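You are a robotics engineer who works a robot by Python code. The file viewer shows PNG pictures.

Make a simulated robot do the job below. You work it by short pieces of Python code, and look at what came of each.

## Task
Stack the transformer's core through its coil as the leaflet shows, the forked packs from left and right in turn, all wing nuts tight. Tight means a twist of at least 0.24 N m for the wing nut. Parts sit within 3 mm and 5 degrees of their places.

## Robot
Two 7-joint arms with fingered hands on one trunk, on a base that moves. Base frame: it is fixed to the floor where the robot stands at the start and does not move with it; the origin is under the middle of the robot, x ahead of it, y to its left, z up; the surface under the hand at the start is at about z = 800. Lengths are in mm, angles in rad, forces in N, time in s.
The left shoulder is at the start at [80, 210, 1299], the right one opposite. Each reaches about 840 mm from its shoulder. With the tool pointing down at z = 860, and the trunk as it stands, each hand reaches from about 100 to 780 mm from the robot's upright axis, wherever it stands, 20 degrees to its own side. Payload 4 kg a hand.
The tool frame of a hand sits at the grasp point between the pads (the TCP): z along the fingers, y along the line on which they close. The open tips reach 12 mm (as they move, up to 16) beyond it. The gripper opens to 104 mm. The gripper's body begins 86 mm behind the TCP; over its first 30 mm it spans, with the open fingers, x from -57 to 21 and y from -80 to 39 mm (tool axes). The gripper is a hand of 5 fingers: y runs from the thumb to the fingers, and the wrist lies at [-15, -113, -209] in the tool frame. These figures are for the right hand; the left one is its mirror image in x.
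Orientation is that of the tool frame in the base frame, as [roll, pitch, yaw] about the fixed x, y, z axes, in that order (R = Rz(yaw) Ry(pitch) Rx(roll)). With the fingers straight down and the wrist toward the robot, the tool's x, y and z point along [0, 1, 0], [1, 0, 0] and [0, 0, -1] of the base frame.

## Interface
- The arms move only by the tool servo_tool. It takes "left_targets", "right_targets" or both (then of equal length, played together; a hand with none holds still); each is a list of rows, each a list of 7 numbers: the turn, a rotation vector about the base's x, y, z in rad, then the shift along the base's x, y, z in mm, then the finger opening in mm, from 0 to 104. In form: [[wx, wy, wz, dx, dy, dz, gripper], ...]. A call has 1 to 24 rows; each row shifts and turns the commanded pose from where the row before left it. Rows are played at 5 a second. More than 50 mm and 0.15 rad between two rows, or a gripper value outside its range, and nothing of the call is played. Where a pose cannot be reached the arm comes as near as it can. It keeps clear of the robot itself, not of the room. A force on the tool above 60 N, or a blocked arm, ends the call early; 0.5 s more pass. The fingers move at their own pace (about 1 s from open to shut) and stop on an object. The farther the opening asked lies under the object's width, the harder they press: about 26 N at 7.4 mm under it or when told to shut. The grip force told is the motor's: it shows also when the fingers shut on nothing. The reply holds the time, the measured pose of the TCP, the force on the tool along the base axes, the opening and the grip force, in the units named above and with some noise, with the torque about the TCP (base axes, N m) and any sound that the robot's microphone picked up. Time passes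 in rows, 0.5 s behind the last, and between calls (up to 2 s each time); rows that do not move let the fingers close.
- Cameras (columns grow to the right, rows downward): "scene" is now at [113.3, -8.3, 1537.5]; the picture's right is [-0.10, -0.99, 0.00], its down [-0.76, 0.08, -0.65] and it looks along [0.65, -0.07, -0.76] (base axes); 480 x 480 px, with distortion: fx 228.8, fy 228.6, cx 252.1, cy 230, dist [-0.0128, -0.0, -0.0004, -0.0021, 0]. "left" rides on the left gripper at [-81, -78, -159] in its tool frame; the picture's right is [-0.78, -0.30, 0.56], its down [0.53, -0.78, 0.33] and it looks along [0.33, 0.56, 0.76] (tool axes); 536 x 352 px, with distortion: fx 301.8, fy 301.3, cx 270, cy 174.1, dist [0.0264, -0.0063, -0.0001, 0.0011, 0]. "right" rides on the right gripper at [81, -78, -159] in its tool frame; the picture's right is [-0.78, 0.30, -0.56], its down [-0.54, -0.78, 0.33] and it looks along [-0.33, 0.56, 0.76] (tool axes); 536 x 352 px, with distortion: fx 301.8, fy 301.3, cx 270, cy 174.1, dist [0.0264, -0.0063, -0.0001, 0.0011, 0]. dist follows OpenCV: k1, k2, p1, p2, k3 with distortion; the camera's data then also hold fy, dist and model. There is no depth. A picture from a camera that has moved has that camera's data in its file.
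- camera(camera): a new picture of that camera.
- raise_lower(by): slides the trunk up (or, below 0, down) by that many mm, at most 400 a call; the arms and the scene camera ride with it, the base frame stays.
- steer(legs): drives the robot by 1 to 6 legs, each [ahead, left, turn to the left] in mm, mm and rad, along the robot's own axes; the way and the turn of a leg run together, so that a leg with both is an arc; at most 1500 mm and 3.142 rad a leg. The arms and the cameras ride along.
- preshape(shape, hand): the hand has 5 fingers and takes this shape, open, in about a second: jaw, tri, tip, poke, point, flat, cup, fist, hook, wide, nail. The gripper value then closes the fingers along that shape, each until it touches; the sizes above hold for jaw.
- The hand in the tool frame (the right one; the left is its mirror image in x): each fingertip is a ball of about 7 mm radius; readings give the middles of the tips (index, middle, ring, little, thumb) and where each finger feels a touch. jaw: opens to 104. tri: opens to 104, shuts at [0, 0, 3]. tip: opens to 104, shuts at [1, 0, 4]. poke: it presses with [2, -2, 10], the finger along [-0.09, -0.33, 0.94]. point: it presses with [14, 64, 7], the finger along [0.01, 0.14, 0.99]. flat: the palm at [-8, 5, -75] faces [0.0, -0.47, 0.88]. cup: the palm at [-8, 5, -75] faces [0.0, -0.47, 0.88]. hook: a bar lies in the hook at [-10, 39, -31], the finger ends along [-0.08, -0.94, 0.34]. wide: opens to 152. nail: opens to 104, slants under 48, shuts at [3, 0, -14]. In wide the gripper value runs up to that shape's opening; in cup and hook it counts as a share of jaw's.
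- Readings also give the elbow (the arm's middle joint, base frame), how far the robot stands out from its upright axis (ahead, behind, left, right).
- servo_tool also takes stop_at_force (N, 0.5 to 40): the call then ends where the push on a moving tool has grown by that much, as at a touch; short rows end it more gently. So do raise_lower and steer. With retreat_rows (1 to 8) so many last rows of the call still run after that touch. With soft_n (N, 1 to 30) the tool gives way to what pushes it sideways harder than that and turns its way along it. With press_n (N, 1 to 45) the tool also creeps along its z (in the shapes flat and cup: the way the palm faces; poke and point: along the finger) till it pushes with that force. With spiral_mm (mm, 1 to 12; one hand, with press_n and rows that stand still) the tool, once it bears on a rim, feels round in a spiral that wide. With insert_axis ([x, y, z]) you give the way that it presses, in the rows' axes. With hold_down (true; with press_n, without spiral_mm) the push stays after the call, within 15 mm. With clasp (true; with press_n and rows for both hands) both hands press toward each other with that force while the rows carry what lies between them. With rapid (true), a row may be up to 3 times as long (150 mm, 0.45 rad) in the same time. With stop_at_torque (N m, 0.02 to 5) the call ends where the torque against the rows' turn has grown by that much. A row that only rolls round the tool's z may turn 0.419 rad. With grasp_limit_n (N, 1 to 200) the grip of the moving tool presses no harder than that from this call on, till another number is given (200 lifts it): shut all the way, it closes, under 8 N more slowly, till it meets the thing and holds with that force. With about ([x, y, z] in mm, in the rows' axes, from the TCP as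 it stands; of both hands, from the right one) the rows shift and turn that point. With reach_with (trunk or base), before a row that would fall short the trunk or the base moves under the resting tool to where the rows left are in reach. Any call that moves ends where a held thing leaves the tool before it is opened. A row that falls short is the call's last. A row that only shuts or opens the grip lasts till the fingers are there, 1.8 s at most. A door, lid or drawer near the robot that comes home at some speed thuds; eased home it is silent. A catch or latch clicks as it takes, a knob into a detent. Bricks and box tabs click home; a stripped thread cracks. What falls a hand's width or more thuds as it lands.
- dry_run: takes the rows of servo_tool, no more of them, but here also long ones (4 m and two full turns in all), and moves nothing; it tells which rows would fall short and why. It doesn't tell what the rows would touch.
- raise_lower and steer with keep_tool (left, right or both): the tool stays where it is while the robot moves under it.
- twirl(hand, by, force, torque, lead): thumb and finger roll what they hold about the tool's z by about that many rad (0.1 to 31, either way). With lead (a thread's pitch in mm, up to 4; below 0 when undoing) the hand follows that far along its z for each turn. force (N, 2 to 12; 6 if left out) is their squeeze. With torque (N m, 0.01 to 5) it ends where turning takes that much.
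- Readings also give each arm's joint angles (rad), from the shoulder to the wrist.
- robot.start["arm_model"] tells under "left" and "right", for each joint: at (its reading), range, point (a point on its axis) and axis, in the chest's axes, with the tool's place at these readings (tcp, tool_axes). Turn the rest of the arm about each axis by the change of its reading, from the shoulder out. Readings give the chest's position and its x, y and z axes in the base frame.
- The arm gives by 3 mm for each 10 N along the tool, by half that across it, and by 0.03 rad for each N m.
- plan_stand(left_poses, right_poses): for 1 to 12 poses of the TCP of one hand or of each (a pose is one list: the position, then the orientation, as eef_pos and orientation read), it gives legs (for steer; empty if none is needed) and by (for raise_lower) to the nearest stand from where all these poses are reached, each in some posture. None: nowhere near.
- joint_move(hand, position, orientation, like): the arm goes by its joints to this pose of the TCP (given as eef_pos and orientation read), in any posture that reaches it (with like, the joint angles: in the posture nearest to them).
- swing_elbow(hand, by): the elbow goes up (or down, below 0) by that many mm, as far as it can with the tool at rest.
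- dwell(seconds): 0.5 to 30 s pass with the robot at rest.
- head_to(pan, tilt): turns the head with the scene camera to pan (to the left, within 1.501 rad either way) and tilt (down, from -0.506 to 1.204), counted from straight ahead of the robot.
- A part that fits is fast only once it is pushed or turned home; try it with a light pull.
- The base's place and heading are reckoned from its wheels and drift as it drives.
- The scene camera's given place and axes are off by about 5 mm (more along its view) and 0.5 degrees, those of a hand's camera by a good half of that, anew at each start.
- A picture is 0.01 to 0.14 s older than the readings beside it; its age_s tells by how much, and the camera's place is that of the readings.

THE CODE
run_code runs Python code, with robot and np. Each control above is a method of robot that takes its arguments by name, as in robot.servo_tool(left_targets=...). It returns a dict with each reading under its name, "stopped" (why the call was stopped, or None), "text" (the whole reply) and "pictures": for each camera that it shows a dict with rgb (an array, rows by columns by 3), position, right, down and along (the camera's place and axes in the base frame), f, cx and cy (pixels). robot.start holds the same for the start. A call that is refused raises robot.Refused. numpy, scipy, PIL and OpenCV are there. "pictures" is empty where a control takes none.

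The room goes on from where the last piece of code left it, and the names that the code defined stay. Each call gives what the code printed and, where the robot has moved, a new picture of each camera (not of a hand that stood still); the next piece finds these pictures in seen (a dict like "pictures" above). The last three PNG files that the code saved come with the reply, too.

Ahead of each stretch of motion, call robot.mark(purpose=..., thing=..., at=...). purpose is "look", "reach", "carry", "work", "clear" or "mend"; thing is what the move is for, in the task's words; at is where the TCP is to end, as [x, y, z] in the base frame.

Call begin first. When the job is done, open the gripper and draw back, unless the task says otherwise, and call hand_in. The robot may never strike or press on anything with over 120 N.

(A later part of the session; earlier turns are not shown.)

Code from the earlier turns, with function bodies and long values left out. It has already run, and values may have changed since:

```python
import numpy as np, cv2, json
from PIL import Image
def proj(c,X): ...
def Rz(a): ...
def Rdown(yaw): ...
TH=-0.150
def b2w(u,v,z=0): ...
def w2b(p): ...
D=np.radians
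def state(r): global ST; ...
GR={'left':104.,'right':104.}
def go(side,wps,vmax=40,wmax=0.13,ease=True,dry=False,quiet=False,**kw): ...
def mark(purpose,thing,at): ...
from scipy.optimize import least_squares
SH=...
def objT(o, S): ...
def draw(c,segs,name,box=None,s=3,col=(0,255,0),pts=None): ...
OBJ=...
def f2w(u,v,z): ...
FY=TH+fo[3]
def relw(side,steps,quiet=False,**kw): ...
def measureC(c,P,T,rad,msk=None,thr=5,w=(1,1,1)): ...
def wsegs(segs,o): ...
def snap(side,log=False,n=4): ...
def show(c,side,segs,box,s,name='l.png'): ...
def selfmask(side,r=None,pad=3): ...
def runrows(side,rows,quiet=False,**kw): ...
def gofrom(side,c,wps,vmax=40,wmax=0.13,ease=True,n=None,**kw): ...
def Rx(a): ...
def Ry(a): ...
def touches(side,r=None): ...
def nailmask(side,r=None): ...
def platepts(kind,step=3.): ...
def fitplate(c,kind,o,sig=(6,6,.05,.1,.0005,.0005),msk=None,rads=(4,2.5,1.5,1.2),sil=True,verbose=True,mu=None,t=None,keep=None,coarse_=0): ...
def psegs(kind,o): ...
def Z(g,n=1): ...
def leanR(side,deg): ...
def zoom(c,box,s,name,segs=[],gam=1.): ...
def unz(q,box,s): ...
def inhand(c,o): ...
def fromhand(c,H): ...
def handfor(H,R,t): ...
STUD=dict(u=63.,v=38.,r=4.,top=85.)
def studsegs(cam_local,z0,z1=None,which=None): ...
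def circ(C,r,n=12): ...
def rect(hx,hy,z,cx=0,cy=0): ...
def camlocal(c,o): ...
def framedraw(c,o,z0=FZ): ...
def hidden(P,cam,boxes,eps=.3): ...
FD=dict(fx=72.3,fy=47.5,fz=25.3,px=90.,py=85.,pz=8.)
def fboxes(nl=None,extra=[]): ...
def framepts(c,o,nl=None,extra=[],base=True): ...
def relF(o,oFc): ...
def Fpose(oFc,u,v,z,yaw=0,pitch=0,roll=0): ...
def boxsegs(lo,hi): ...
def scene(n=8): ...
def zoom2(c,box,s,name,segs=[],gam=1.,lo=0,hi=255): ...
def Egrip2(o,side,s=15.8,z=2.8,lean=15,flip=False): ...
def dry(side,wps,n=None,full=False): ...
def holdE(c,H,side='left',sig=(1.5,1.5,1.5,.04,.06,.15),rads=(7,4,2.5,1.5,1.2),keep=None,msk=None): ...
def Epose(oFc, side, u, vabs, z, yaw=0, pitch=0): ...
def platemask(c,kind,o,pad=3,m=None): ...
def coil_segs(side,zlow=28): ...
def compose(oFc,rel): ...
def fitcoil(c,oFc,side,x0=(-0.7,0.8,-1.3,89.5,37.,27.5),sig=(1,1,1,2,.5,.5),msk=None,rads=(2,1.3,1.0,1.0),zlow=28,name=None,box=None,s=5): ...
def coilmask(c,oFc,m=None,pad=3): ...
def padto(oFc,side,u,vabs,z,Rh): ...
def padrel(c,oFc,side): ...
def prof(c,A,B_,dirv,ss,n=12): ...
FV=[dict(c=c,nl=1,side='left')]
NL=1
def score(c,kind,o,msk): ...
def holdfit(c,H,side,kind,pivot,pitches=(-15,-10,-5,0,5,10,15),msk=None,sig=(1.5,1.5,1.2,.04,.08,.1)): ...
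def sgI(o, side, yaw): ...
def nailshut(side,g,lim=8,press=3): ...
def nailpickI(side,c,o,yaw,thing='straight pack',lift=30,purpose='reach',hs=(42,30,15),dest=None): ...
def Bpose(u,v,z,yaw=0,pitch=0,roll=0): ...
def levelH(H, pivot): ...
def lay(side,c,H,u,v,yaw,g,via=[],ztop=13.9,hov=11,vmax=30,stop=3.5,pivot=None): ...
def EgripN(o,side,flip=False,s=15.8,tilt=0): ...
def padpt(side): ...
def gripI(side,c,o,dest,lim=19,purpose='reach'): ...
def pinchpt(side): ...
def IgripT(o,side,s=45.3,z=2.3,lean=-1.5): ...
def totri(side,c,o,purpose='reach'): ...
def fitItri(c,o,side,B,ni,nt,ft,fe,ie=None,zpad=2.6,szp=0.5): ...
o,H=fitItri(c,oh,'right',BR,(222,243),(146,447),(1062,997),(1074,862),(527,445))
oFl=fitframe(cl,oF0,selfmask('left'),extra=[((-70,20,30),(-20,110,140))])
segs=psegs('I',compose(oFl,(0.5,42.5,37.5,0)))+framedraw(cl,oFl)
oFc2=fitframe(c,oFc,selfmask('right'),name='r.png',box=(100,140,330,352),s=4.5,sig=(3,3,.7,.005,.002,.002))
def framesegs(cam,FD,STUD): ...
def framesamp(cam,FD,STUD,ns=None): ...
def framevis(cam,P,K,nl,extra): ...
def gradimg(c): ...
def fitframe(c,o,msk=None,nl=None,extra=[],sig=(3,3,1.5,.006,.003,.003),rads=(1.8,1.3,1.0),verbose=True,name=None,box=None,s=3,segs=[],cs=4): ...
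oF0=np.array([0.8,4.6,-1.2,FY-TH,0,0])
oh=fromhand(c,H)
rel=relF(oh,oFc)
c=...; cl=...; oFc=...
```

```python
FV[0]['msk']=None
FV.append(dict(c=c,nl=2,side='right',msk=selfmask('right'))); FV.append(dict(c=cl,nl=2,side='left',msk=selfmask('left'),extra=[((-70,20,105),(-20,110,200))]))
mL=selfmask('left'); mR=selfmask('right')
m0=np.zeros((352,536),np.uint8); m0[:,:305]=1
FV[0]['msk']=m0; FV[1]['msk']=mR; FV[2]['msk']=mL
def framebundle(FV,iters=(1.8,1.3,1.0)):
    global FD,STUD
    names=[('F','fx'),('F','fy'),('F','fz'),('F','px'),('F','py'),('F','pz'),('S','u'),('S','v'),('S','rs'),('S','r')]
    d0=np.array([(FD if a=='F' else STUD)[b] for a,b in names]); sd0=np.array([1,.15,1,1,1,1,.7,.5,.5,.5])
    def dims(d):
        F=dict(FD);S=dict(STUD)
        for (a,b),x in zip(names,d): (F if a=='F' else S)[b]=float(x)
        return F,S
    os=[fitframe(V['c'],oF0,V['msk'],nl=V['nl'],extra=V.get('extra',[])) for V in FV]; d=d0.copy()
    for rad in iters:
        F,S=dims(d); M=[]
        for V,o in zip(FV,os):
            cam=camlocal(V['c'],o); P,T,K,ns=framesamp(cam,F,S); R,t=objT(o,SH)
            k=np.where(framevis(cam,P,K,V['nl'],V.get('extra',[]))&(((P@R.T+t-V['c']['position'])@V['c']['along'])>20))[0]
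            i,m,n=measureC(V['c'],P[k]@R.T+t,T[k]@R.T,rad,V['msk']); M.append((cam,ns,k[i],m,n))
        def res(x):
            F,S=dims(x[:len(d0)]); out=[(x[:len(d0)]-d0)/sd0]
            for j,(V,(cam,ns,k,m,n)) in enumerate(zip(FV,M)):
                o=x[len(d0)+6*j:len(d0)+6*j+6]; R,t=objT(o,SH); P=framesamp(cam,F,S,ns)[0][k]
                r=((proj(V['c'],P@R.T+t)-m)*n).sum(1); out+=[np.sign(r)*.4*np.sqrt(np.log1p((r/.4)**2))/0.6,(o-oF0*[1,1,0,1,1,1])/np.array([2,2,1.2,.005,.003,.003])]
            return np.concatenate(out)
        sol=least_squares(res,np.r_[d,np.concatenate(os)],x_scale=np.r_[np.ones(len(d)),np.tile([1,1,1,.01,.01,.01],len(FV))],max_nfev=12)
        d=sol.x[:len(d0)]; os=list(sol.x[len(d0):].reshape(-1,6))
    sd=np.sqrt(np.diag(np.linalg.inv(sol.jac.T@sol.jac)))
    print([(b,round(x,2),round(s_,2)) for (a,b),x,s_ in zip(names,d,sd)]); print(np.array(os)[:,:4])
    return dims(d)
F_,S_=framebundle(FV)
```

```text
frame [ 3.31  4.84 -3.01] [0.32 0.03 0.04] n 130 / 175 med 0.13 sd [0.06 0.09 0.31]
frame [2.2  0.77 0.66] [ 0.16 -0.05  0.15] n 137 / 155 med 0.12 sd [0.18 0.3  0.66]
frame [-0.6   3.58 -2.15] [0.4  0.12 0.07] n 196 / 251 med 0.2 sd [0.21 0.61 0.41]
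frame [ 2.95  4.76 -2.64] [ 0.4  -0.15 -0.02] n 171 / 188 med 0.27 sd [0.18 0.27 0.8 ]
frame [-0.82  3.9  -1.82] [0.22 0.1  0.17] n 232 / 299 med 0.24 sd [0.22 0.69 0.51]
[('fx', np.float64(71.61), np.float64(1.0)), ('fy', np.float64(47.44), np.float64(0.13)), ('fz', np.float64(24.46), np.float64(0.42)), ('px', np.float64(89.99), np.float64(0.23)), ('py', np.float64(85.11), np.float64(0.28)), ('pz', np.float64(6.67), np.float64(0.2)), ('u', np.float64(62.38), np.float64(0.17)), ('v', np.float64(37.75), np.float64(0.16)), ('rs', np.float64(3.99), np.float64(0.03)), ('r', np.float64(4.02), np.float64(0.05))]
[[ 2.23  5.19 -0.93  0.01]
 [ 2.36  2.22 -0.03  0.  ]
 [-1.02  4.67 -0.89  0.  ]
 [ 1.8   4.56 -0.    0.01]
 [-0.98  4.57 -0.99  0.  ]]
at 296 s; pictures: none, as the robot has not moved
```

```python
FD.update(F_); STUD.update(S_); FD['fy']=47.5
for k in range(3):
    F_,S_=framebundle(FV,iters=(1.3,)); FD.update(F_); STUD.update(S_); FD['fy']=47.5
    oF0[2]=-0.4
print(FD,STUD)
```

```text
frame [ 2.39  5.27 -0.65] [0.37 0.16 0.01] n 160 / 176 med 0.17 sd [0.09 0.1  0.37]
frame [ 3.05  2.77 -2.01] [ 0.24 -0.07  0.06] n 154 / 157 med 0.19 sd [0.2  0.31 0.67]
frame [-0.98  4.73 -0.88] [ 0.23 -0.01 -0.05] n 220 / 252 med 0.19 sd [0.19 0.56 0.4 ]
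frame [ 3.35  5.7  -4.71] [ 0.3  -0.03 -0.08] n 162 / 190 med 0.26 sd [0.19 0.27 0.8 ]
frame [-0.89  4.44 -1.14] [ 0.29  0.02 -0.03] n 244 / 297 med 0.16 sd [0.2  0.61 0.44]
Traceback (most recent call last):
  File "code164", line 4, in <module>
    F_,S_=framebundle(FV,iters=(1.3,)); FD.update(F_); STUD.update(S_); FD['fy']=47.5
          ~~~~~~~~~~~^^^^^^^^^^^^^^^^^
  File "code163", line 28, in framebundle
    sol=least_squares(res,np.r_[d,np.concatenate(os)],x_scale=np.r_[np.ones(len(d)),np.tile([1,1,1,.01,.01,.01],len(FV))],max_nfev=12)
  File "code163", line 25, in res
    o=x[len(d0)+6*j:len(d0)+6*j+6]; R,t=objT(o,SH); P=framesamp(cam,F,S,ns)[0][k]
                                                      ~~~~~~~~~^^^^^^^^^^^^
  File "code161", line 21, in framesamp
    L=np.linalg.norm(B_-A); n=ns[j] if ns else max(3,int(L/(2.5 if k=='s' else 3.5))); nn.append(n)
                              ~~^^^
IndexError: list index out of range
at 296 s; pictures: none, as the robot has not moved
```

```python
def framesegs(cam,F,S):
    segs=[];kinds=[]
    for hx,hy,z1,z0,kk,ref in ((F['fx'],F['fy'],F['fz'],F['pz'],'f',(72,47.5)),(F['px'],F['py'],F['pz'],0,'p',(90,85))):
        for (A,B_),n in zip(rect(hx,hy,z1),((0,-1),(1,0),(0,1),(-1,0))):
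            A=np.array(A,float);B_=np.array(B_,float);d=(B_-A)/np.linalg.norm(B_-A);A=A+3*d;B_=B_-3*d
            off=cam[:2]@n-np.abs(n)@np.array(ref)
            segs.append((A,B_)); kinds.append(kk)
            if off>15: segs.append((A+[0,0,z0-z1],B_+[0,0,z0-z1])); kinds.append(kk+'b')
    for su in (-1,1):
        for sv in (-1,1):
            C=np.array([su*S['u'],sv*S['v']]); d=C-cam[:2]; d/=np.linalg.norm(d); n=np.array([-d[1],d[0]])
            for k in (-1,1):
                segs.append((np.r_[C+k*n*S['rs'],F['fz']+3],np.r_[C+k*n*S['rs'],S['top']-17])); kinds.append('s')
                segs.append((np.r_[C+k*n*S['r'],S['top']-12],np.r_[C+k*n*S['r'],S['top']-2])); kinds.append('s')
    return segs,kinds
FD.update(fx=72.3,fz=24.8,pz=7.); STUD.update(u=62.5,v=38.,rs=4.,r=4.)
for k in range(3):
    F_,S_=framebundle(FV,iters=(1.3,)); FD.update(F_); STUD.update(S_); FD['fy']=47.5
```

```text
frame [ 2.59  5.25 -1.29] [0.39 0.03 0.03] n 136 / 179 med 0.15 sd [0.09 0.1  0.36]
frame [2.48 1.8  0.75] [ 0.23 -0.12  0.06] n 147 / 157 med 0.22 sd [0.2  0.31 0.69]
frame [-0.61  3.91 -1.55] [ 0.21 -0.   -0.01] n 216 / 252 med 0.21 sd [0.19 0.54 0.37]
frame [ 3.12  5.03 -2.54] [ 0.4  -0.13 -0.02] n 153 / 189 med 0.17 sd [0.18 0.27 0.79]
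frame [-0.62  3.96 -1.55] [ 0.35  0.01 -0.04] n 240 / 297 med 0.21 sd [0.2  0.62 0.45]
[('fx', np.float64(71.56), np.float64(0.19)), ('fy', np.float64(47.34), np.float64(0.13)), ('fz', np.float64(25.0), np.float64(0.25)), ('px', np.float64(89.51), np.float64(0.2)), ('py', np.float64(84.72), np.float64(0.22)), ('pz', np.float64(7.12), np.float64(0.2)), ('u', np.float64(62.25), np.float64(0.15)), ('v', np.float64(37.91), np.float64(0.16)), ('rs', np.float64(3.99), np.float64(0.03)), ('r', np.float64(4.03), np.float64(0.05))]
[[ 2.28  5.2  -0.56  0.01]
 [ 2.01  1.84  0.11  0.  ]
 [-1.28  5.28 -0.98  0.01]
 [ 2.3   4.79 -1.83  0.01]
 [-1.3   5.22 -1.09  0.01]]
frame [ 2.52  5.08 -1.06] [ 0.44 -0.08 -0.13] n 164 / 176 med 0.16 sd [0.08 0.1  0.35]
frame [ 2.3   2.02 -0.73] [ 0.23 -0.07  0.04] n 154 / 157 med 0.21 sd [0.19 0.31 0.66]
frame [-1.33  5.24 -1.06] [ 0.32  0.   -0.02] n 218 / 252 med 0.19 sd [0.19 0.56 0.39]
frame [ 2.6   5.15 -3.06] [ 0.37  0.01 -0.03] n 159 / 190 med 0.19 sd [0.18 0.27 0.78]
frame [-1.32  5.1  -1.25] [0.36 0.03 0.03] n 243 / 297 med 0.18 sd [0.19 0.6  0.44]
[('fx', np.float64(71.36), np.float64(0.17)), ('fy', np.float64(47.41), np.float64(0.13)), ('fz', np.float64(25.12), np.float64(0.25)), ('px', np.float64(89.16), np.float64(0.19)), ('py', np.float64(84.57), np.float64(0.22)), ('pz', np.float64(7.03), np.float64(0.2)), ('u', np.float64(62.15), np.float64(0.15)), ('v', np.float64(37.94), np.float64(0.14)), ('rs', np.float64(4.0), np.float64(0.03)), ('r', np.float64(4.02), np.float64(0.05))]
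[[ 2.35  5.08 -0.56  0.01]
 [ 1.78  1.65  0.18  0.  ]
 [-1.61  5.77 -0.84  0.01]
 [ 1.91  4.64 -1.35  0.01]
 [-1.62  5.65 -1.07  0.01]]
frame [ 2.33  5.1  -0.49] [ 0.46 -0.08 -0.08] n 156 / 171 med 0.17 sd [0.07 0.1  0.33]
frame [ 1.82  1.66 -0.01] [ 0.24 -0.05  0.02] n 152 / 155 med 0.21 sd [0.19 0.31 0.66]
frame [-1.58  5.57 -0.98] [ 0.43 -0.03 -0.01] n 212 / 249 med 0.19 sd [0.19 0.56 0.4 ]
frame [ 2.15  4.89 -2.2 ] [ 0.4   0.07 -0.03] n 151 / 187 med 0.14 sd [0.18 0.27 0.78]
frame [-1.63  5.57 -1.15] [0.41 0.03 0.06] n 238 / 292 med 0.18 sd [0.19 0.59 0.43]
[('fx', np.float64(71.33), np.float64(0.17)), ('fy', np.float64(47.41), np.float64(0.13)), ('fz', np.float64(25.11), np.float64(0.25)), ('px', np.float64(89.13), np.float64(0.19)), ('py', np.float64(84.56), np.float64(0.22)), ('pz', np.float64(7.02), np.float64(0.2)), ('u', np.float64(62.12), np.float64(0.15)), ('v', np.float64(37.93), np.float64(0.14)), ('rs', np.float64(4.0), np.float64(0.03)), ('r', np.float64(4.01), np.float64(0.05))]
[[ 2.33  5.08 -0.52  0.01]
 [ 1.73  1.61  0.23  0.  ]
 [-1.67  5.83 -0.79  0.01]
 [ 1.88  4.65 -1.35  0.01]
 [-1.67  5.74 -0.99  0.01]]
at 296 s; pictures: none, as the robot has not moved
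```

```python
FD.update(fx=71.4,fz=25.1,px=89.2,py=84.6,pz=7.0); STUD.update(u=62.15,v=38.,rs=4.,r=4.,top=85.5)
def framedraw(c,o,z0=25.1):
    s=rect(FD['fx'],FD['fy'],FD['fz'])+rect(FD['px'],FD['py'],FD['pz'])+studsegs(camlocal(c,o),z0)
    for su in (-1,1):
        for sv in (-1,1): s+=circ((su*STUD['u'],sv*STUD['v'],STUD['top']),STUD['r'])
    return wsegs(s,o)
oF0=np.array([0.8,4.8,-0.5,D(0.38),0,0])
oe=OBJ['E6'][1].copy(); oe[2]-=1
for lean in (10,5):
    pg,Rg=Egrip2(oe,'right',lean=lean,z=2.5); print(w2b(pg),Rz(-TH)@Rg[:,2])
    Hn=(Rg.T@objT(oe,SH)[0],Rg.T@(objT(oe,SH)[1]-pg))
    p1,R1_=handfor(Hn,*Epose(oF0,'right',0,112,42)); p2,_=handfor(Hn,*Epose(oF0,'right',0,54,40))
    dry('right',[(b2w(-50,-100,930),Rdown(TH+0.3),40),(b2w(-100,-176,880),Rdown(TH-1.0),40),(pg+[0,0,30],Rg,40),(pg,Rg,40),(pg+[0,0,30],Rg,40),(p1,R1_,0),(p2,R1_,0)])
```

```text
[-112.21 -176.06  812.73] [ 0.17 -0.16 -0.97]
every row is in reach
[-111.9  -176.09  812.66] [ 0.08 -0.15 -0.98]
every row is in reach
at 296 s; pictures: scene
```

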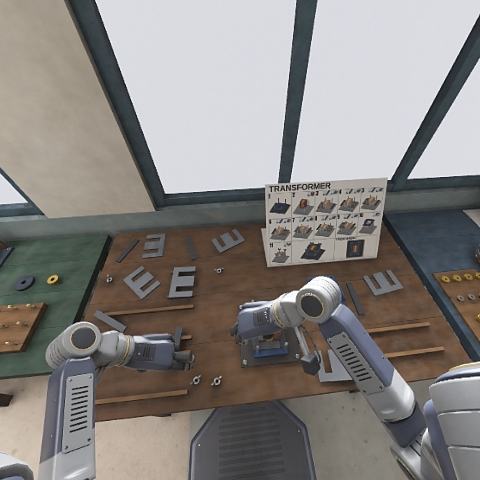

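```python
oe[2]=8.3
pg,Rg=Egrip2(oe,'right',lean=9,z=2.8)
mark('reach','forked pack',pg)
r=state(robot.preshape(shape='tip',hand='right')); GR['right']=104
r=go('right',[(b2w(-55,-90,930),Rdown(TH+0.4),60),(b2w(-100,-170,890),Rdown(TH-0.9),40),(pg+[0,0,30],Rg,40)],vmax=45,wmax=.148,ease=False)
c=snap('right')
oe=fitplate(c,'E',oe,sig=(4,4,2,.05,.05,.05),msk=selfmask('right'),coarse_=5)
show(c,'right',psegs('E',oe),(110,110,350,352),4.3)
```

```text
right p [ 566.8 -301.8  844.8] bench [-114.21 -175.84  844.8 ] yaw -93.32 zaxis [ 0.13 -0.18 -0.97] F [0.4, 0.8, 0.2] M [-0.01, 0.0, 0.0] w 38.7 gf 0.1
t 302.8 stopped: None ["right joints allow a turn about the tool's z of: [0.0, -1.92]", 'stops so far: 1']
fit E [-128.83 -172.59    7.4 ] [-3.47 -8.17  0.23] n 162 med 0.07 bias -0.06 sd [0.07 0.1  0.19] [0.06 0.17 0.23]
at 303 s; pictures: scene, right, l.png
```

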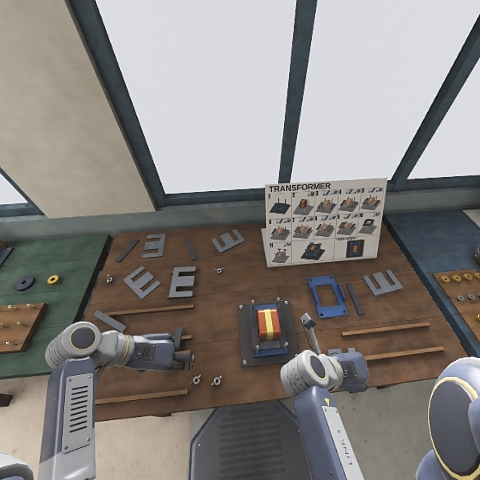

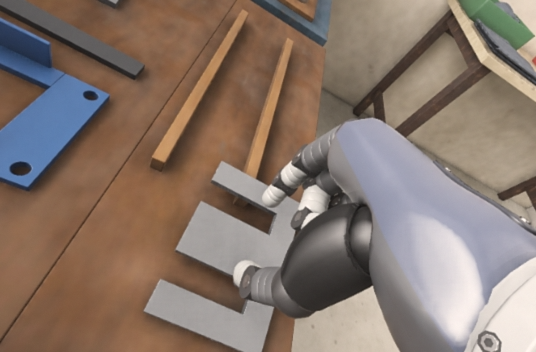

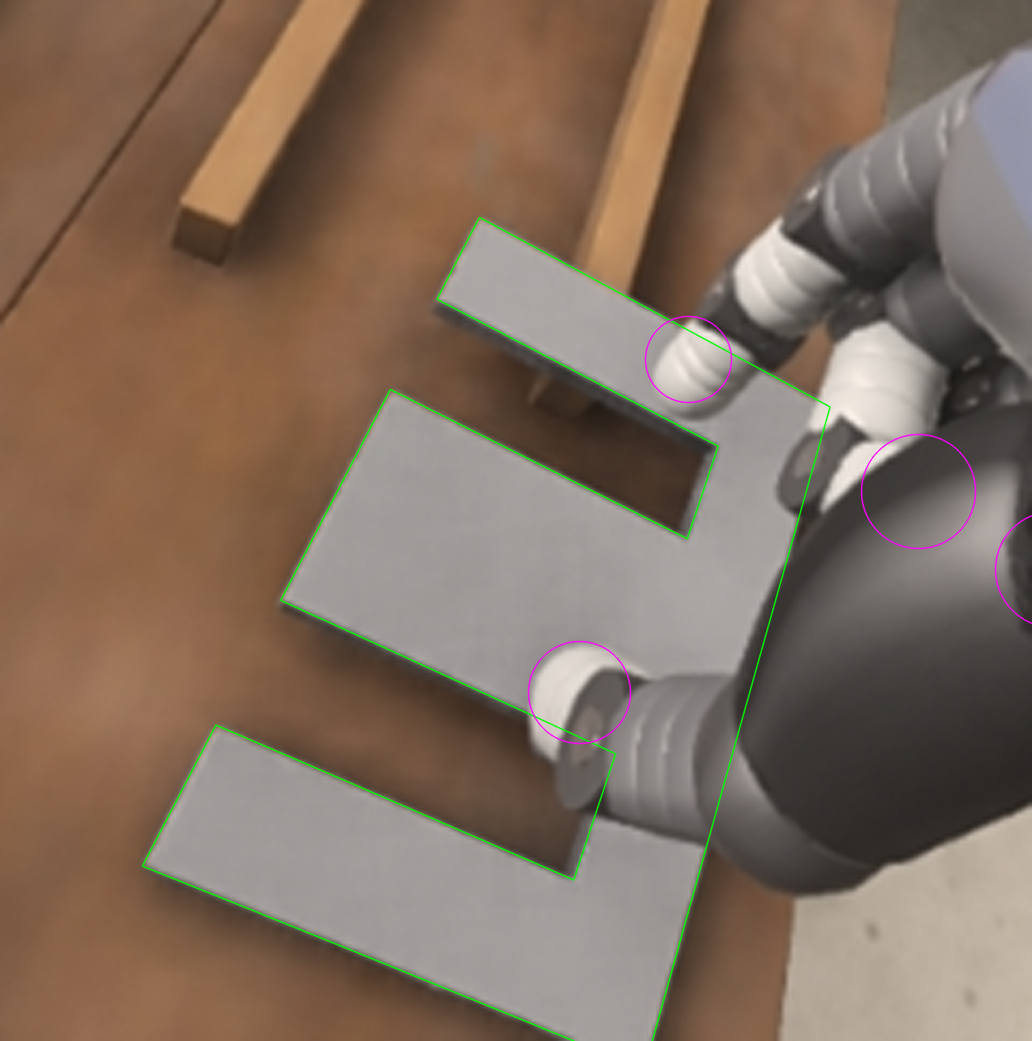

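```python
def tipdown(side,c,oe,z=2.0,lean=9,roll=0,s=15.6,over=0.8,g=39.5):
    pg,Rg=Egrip2(oe,side,s=s,lean=lean,z=z); pw=pg+Rg@padpt(side); Rg=Rg@Rx(D(roll)); pg=pw-Rg@padpt(side)
    nE=objT(oe,SH)[0][:,2]
    r=gofrom(side,c,[(pg+nE*16,Rg,g)],vmax=8,quiet=True)
    c=snap(side); oe=fitplate(c,'E',oe,sig=(2,2,1.5,.05,.05,.05),msk=selfmask(side))
    pg,Rg=Egrip2(oe,side,s=s,lean=lean,z=z); pw=pg+Rg@padpt(side); Rg=Rg@Rx(D(roll)); pg=pw-Rg@padpt(side)
    r=gofrom(side,c,[(pg+nE*10,Rg,g),(pg-nE*over,Rg,g)],vmax=4,stop_at_force=3.5,quiet=True)
    print('down',r['stopped'],r[side+'_ft_force'],r.get(side+'_touch'))
    c=snap(side); oe=fitplate(c,'E',oe,sig=(2,2,1.5,.05,.05,.05),msk=selfmask(side))
    H=inhand(c,oe); print('pinch in E',H[0].T@(padpt(side)-H[1]),'thumb',H[0].T@(padpt(side)+[0,-23.5,-.4]-H[1]),'index',H[0].T@(padpt(side)+[0,23.5,.4]-H[1]))
    return c,oe,H,r
c,oe,H,r=tipdown('right',c,oe,z=2.6,roll=1.5)
show(c,'right',psegs('E',oe),(110,110,350,352),4.3)
```

```text
fit E [-129.17 -172.74    7.21] [-3.6  -8.33  0.49] n 148 med 0.09 bias -0.09 sd [0.08 0.1  0.19] [0.06 0.19 0.28]
down stopped in row 6 (right hand): the force on the tool changed by as much as was asked; the commanded pose now lies on the row's line, as far along as the tool got [0.2, 0.3, -0.2] None
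fit E [-129.39 -172.4     7.34] [-3.65 -8.44  0.6 ] n 140 med 0.07 bias -0.09 sd [0.07 0.09 0.17] [0.06 0.17 0.25]
pinch in E [15.18 -0.24  6.41] thumb [15.11 23.24  7.43] index [ 15.25 -23.72   5.39]
at 306 s; pictures: scene, right, l.png
```

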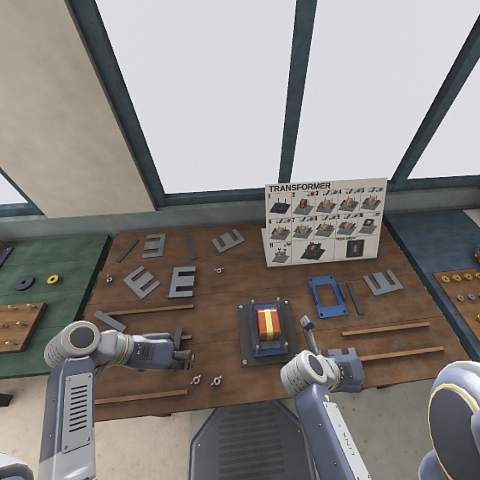

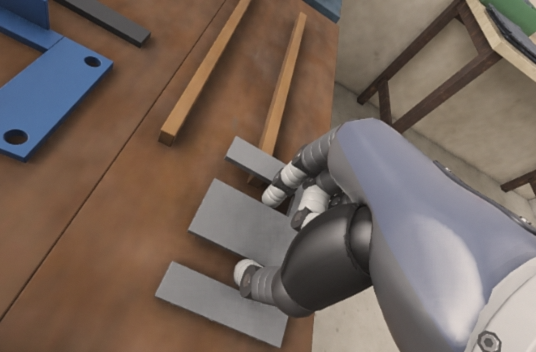

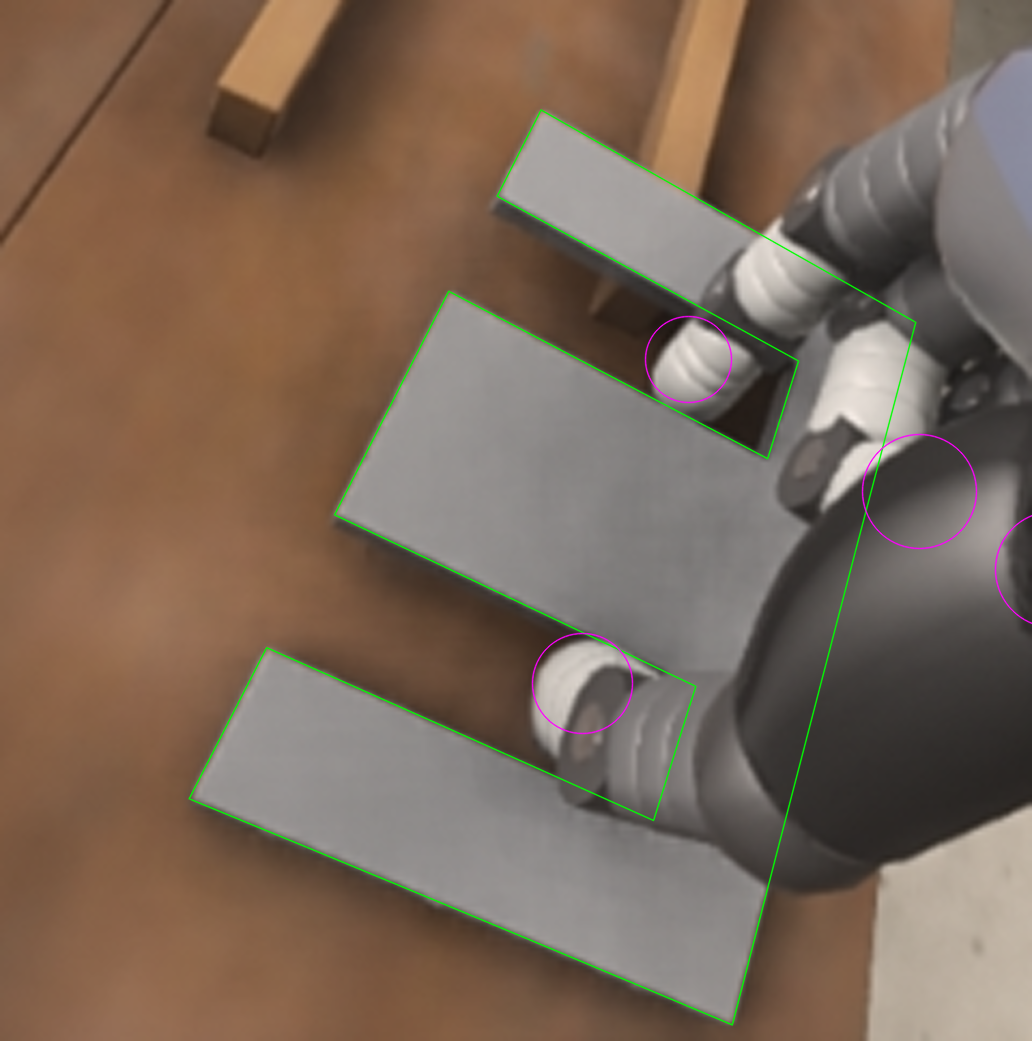

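```python
r=runrows('right',Z(39.5,3),press_n=4); touches('right')
c=snap('right'); oe=fitplate(c,'E',oe,sig=(2,2,1.5,.05,.05,.05),msk=selfmask('right'))
H=inhand(c,oe); side='right'; print('pinch in E',H[0].T@(padpt(side)-H[1]),'thumb',H[0].T@(padpt(side)+[0,-23.5,-.4]-H[1]),'index',H[0].T@(padpt(side)+[0,23.5,.4]-H[1]))
print(r['right_fingertips'])
for t_ in r.get('right_touch') or []:
    if t_: print('touch in E',H[0].T@(np.array(t_)+[-1.3,-1,0]-H[1]))
```

```text
right p [ 569.2 -297.9  815.5] bench [-112.41 -171.63  815.5 ] yaw -93.63 zaxis [ 0.12 -0.15 -0.98] F [-1.0, -0.6, 3.4] M [0.06, 0.02, 0.0] w 38.3 gf 0.0
t 307.0 stopped: None ['left_mean force: [0.13, 0.18, -0.02]', 'right_mean force: [0.05, 0.05, 1.27]', 'right_touch: [-, -, -, -, [-6.2, -28.7, 11.6]]', "right joints allow a turn about the tool's z of: [0.175, -2.094]", 'stops so far: 1']
  touch 4 [-6.2, -28.7, 11.6] bench [-115.09 -144.41  799.72]
fit E [-129.46 -171.59    7.51] [-3.58 -8.44  0.48] n 138 med 0.08 bias -0.08 sd [0.08 0.09 0.17] [0.06 0.17 0.25]
pinch in E [16.23  0.01  4.57] thumb [16.17 23.49  5.6 ] index [ 16.29 -23.48   3.54]
[[1.2, 27.3, 4.2], [-9.4, -3.5, -47.2], [-25.5, -7.0, -54.5], [-36.4, -8.1, -62.3], [0.2, -27.2, 2.9]]
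touch in E [11.41 28.94 -3.63]
at 307 s; pictures: scene
```

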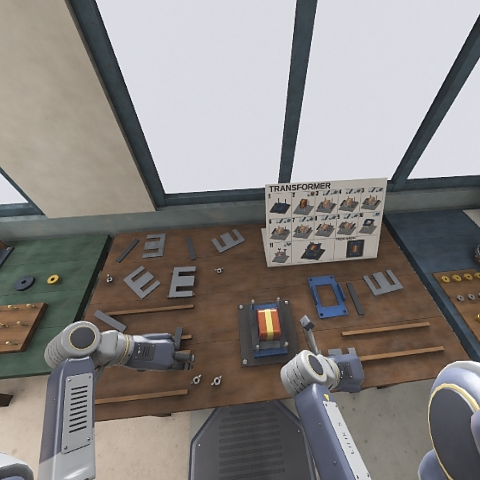

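```python
def pinchpt(side): return np.array([0.5,0,-7.5]) if side=='left' else np.array([-3.8,-1.0,-7.5])
def EgripN(o,side,flip=False,s=15.8,tilt=1.0,lean=13):
    R,t=objT(o,SH)
    Rg=R@Rdown((np.pi/2 if side=='left' else -np.pi/2)+(np.pi if flip else 0))@leanR(side,-lean)@Rx(D(tilt))
    return R@np.array([s,0,0])+t-Rg@pinchpt(side),Rg
pg,Rg=EgripN(oe,'right'); nE=objT(oe,SH)[0][:,2]
mark('mend','forked pack',pg)
r=gofrom('right',c,[(c['hp']+nE*14,c['hR'],39.5),(pg+nE*52,Rg,39.5)],vmax=14,quiet=True)
r=state(robot.preshape(shape='nail',hand='right')); GR['right']=104
c=snap('right')
r=gofrom('right',c,[(pg+nE*42,Rg,37),(pg+nE*30,Rg,37),(pg+nE*18,Rg,37)],vmax=7)
print(r['right_fingertips'])
c=snap('right'); oe=fitplate(c,'E',oe,sig=(2,2,1.5,.05,.05,.05),msk=nailmask('right'))
show(c,'right',psegs('E',oe),(110,110,350,352),4.3)
```

```text
right p [ 573.3 -299.6  818.1] bench [-108.11 -172.69  818.1 ] yaw -93.15 zaxis [ 0.18 -0.17 -0.97] F [0.2, 0.2, 0.7] M [-0.02, -0.04, 0.01] w 36.1 gf 0.1
t 311.0 stopped: None ["right joints allow a turn about the tool's z of: [0.175, -2.094]", 'stops so far: 1']
[[2.2, 24.3, -14.2], [-9.0, -4.5, -48.1], [-25.5, -7.9, -56.2], [-36.6, -7.7, -62.3], [1.5, -26.7, -15.6]]
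fit E [-128.11 -173.3     5.59] [-3.48 -8.24 -0.1 ] n 134 med 0.07 bias -0.05 sd [0.07 0.11 0.21] [0.06 0.2  0.28]
at 311 s; pictures: scene, right, l.png
```

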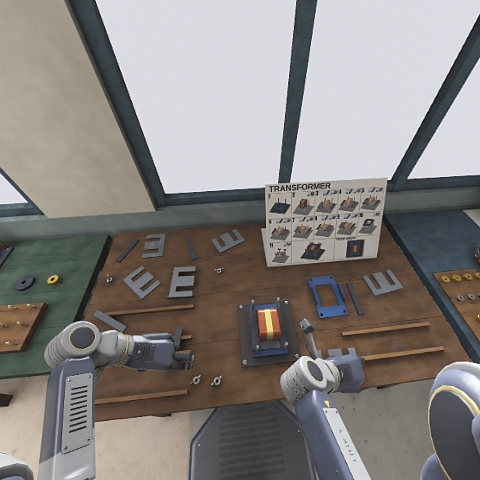

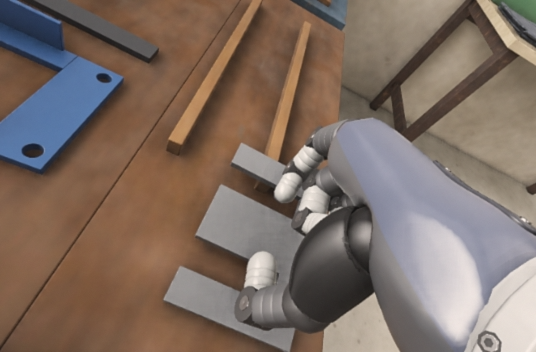

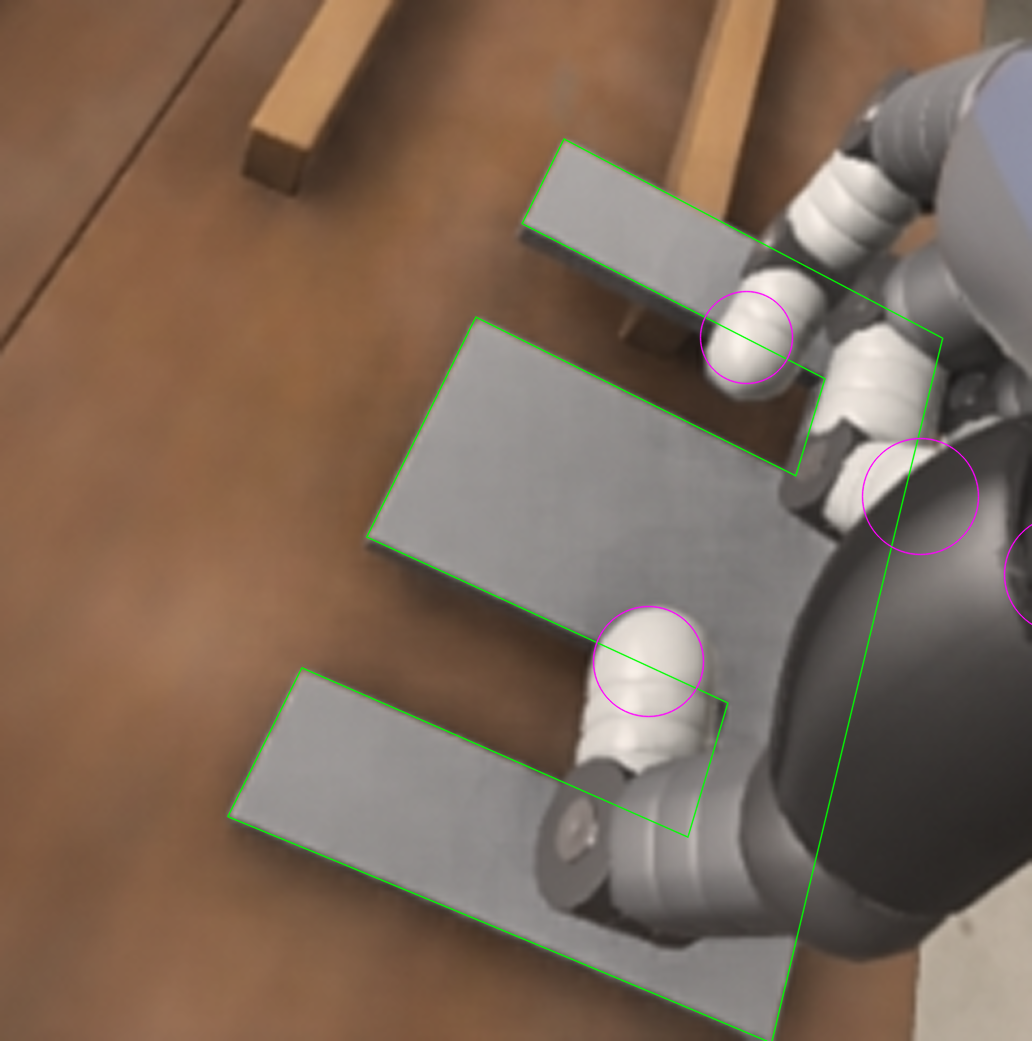

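```python
COFF={'left':np.array([-1.5,0.5,0]),'right':np.array([-1.4,-1.0,0])}
def naildown(side,c,oe,lean=13,tilt=1.0,flip=False,g=37,s=15.8):
    T=np.array(ST[side+'_fingertips']); ym=(T[0,1]+T[4,1])/2*0.5+(-0.5)*0.5+COFF[side][1]
    pg,Rg=EgripN(oe,side,flip=flip,lean=lean,tilt=tilt,s=s); pg=pg-Rg[:,1]*(ym-pinchpt(side)[1]); nE=objT(oe,SH)[0][:,2]
    r=gofrom(side,c,[(pg+nE*10,Rg,g),(pg+nE*4.5,Rg,g)],vmax=4,stop_at_force=4,quiet=True)
    r=runrows(side,Z(g,3),press_n=4,quiet=True)
    c=snap(side); oe=fitplate(c,'E',oe,sig=(2,2,1.5,.05,.05,.05),msk=nailmask(side)); H=inhand(c,oe)
    print('down: pinch in E',H[0].T@(pinchpt(side)-H[1]),r[side+'_ft_force'],r[side+'_fingertips'][0],r[side+'_fingertips'][4])
    for t_ in r.get(side+'_touch') or []:
        if t_: print('  touch in E',H[0].T@(np.array(t_)+COFF[side]-H[1]))
    return c,oe,H,r
def nailclose(side,H,lim=11,lift=8):
    for k in range(3):
        r=runrows(side,Z(0,3 if k==0 else 2),press_n=3.5,grasp_limit_n=lim,quiet=True)
        print(' shut',r[side+'_gripper_width'],r[side+'_gripper_force'],r[side+'_ft_force'],r.get(side+'_touch'),r['stopped'])
        if r[side+'_gripper_force']>lim*.88: break
    if not(28<r[side+'_gripper_width']<37 and r[side+'_gripper_force']>7): print('NO GRIP'); return snap(side),None,H,r
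    r=relw(side,[(0,0,3),(0,0,lift-3)])
    c=snap(side); o,H=holdfit(c,H,side,'E',pinchpt(side),pitches=(-10,-5,0,5,10)); print('lean',np.degrees(np.arcsin(H[0][2,0])).round(1))
    for t_ in r.get(side+'_touch') or []:
        if t_: print('  touch in E',H[0].T@(np.array(t_)+COFF[side]-H[1]))
    return c,o,H,r
c,oe,H,r=naildown('right',c,oe)
show(c,'right',psegs('E',oe),(110,110,350,352),4.3)
```

```text
fit E [-128.92 -172.24    5.83] [-3.45 -8.34 -0.41] n 128 med 0.08 bias -0.07 sd [0.07 0.12 0.27] [0.06 0.22 0.3 ]
down: pinch in E [15.48 -0.33  3.8 ] [-0.7, 0.8, 4.7] [2.2, 25.5, -13.7] [1.5, -26.7, -15.6]
  touch in E [ 16.83 -38.7    6.91]
  touch in E [15.03 37.61  7.14]
at 313 s; pictures: scene, right, l.png
```

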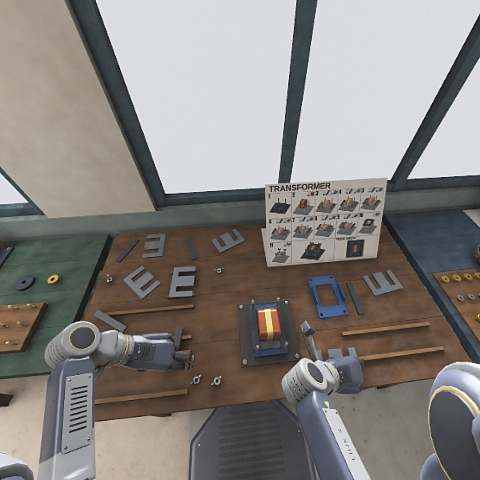

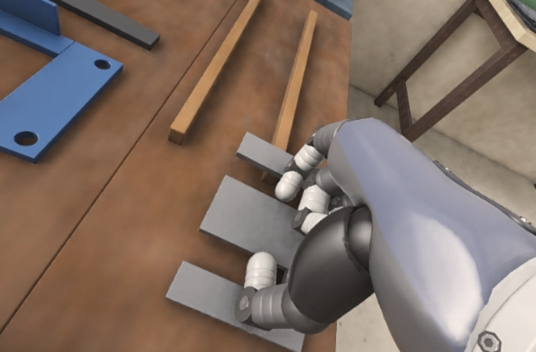

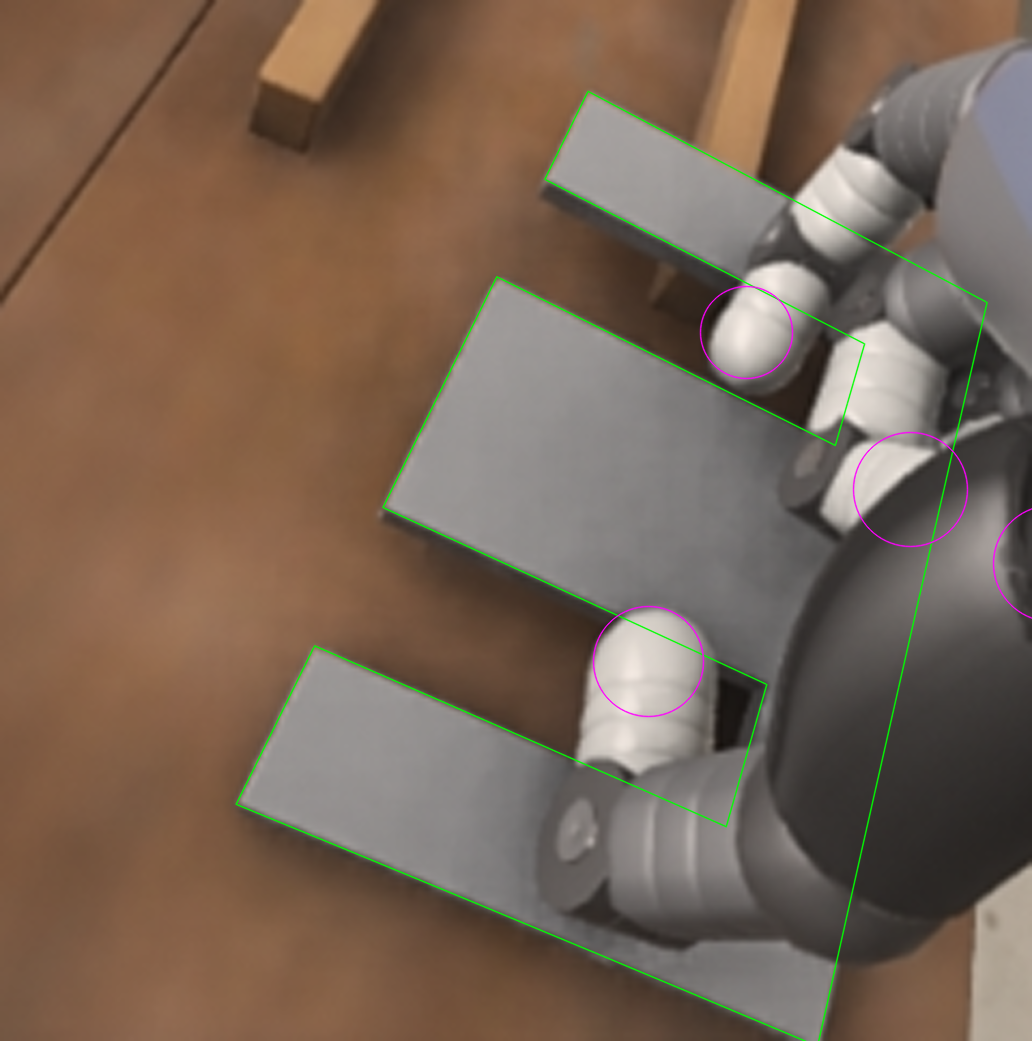

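```python
mark('carry','forked pack',f2w(0,-42,832))
c,o,H,r=nailclose('right',H,lift=9)
if o is not None: show(c,'right',psegs('E',o),(110,110,350,352),4.3)
```

```text
shut 33.3 10.9 [0.1, 0.4, 2.9] [[-0.9, 19.6, -9.3], None, None, None, [-0.7, -18.8, -8.6]] None
right p [ 572.7 -301.1  811.2] bench [-108.48 -174.27  811.2 ] yaw -93.06 zaxis [ 0.2  -0.16 -0.97] F [0.3, -0.5, -2.5] M [0.0, -0.01, -0.01] w 31.4 gf 11.2
t 315.3 stopped: None ['right_touch: [[-3.1, 17.9, -8.0], -, -, -, [-1.3, -19.9, -7.0]]', "right joints allow a turn about the tool's z of: [0.175, -2.094]", 'stops so far: 1']
held: score 110.2 o [-130.1  -173.06   13.97] [-4.13 -8.24  6.2 ] pivot in part [15.55 -0.57  5.24]
lean 19.3
  touch in E [ 14.92 -18.48   5.15]
  touch in E [16.54 19.34  5.49]
at 315 s; pictures: scene, right, l.png
```

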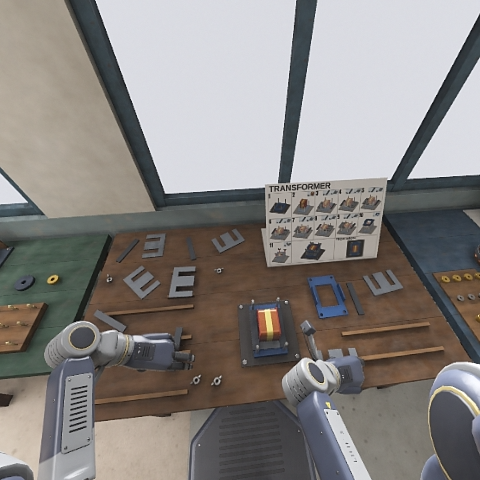

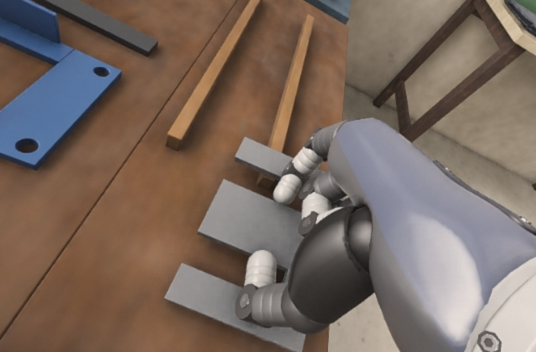

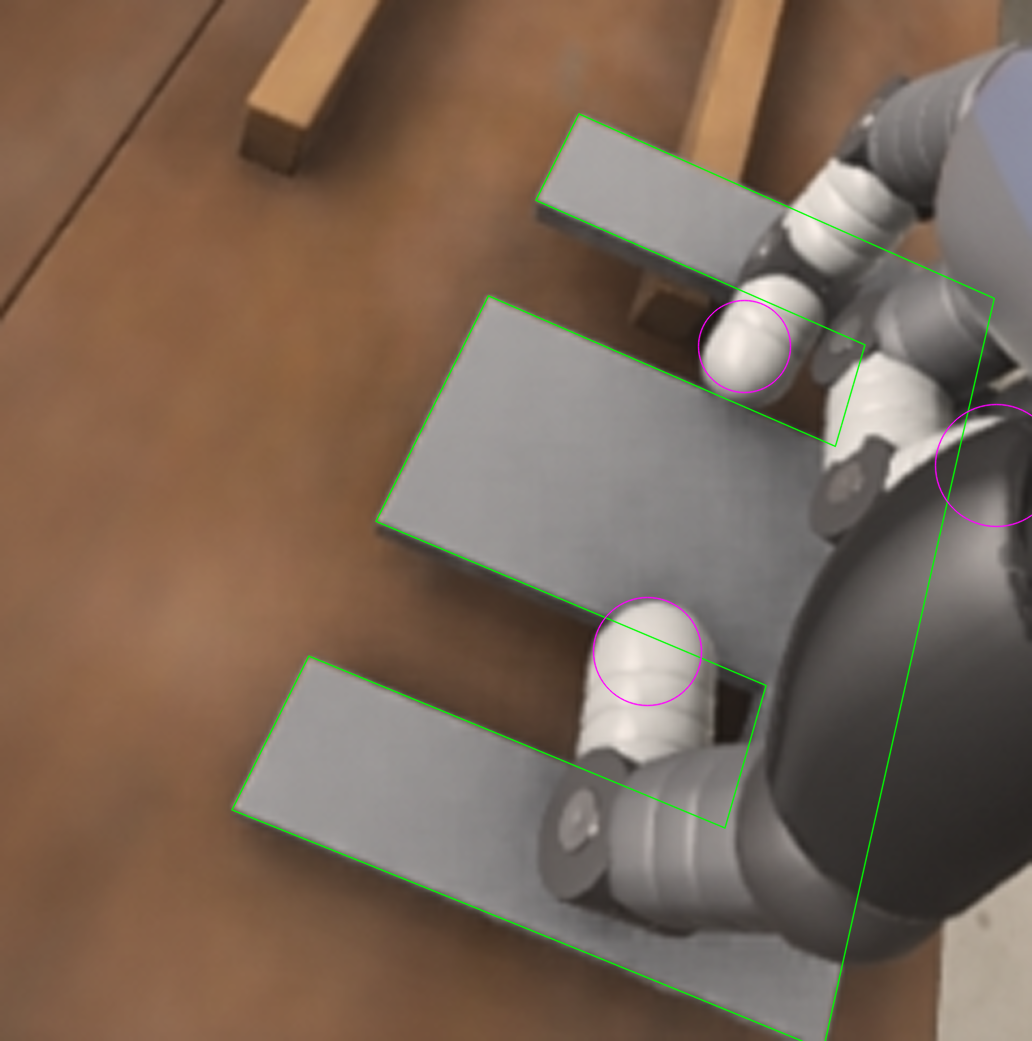

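```python
R,t=objT(o,SH); pw=c['hp']+c['hR']@pinchpt('right')
Rn=Rz(TH+D(2))@Ry(D(4)); Rh=Rn@H[0].T; ph=pw+[0,0,9]+Rz(TH)@np.array([4,2,0])-Rh@pinchpt('right')
r=gofrom('right',c,[(ph,Rh,0)],n=3)
c=snap('right'); o,H=holdfit(c,H,'right','E',pinchpt('right'),pitches=(-10,-5,0,5,10)); print('lean',np.degrees(np.arcsin(H[0][2,0])).round(1))
show(c,'right',psegs('E',o),(110,110,350,352),4.3)
```

```text
right p [ 578.  -299.4  821.5] bench [-103.49 -171.79  821.5 ] yaw -87.84 zaxis [ 0.27 -0.01 -0.96] F [0.1, 0.4, -3.3] M [-0.01, -0.01, 0.01] w 31.0 gf 11.2
t 316.4 stopped: None ['right_touch: [[-2.8, 17.5, -6.9], -, -, -, [-2.1, -20.1, -6.3]]', "right joints allow a turn about the tool's z of: [0.349, -1.745]", 'stops so far: 1']
held: score 113.2 o [-125.42 -170.36   22.  ] [1.96 0.63 4.29] pivot in part [15.62 -0.61  5.66]
lean 19.9
at 316 s; pictures: scene, right, l.png
```

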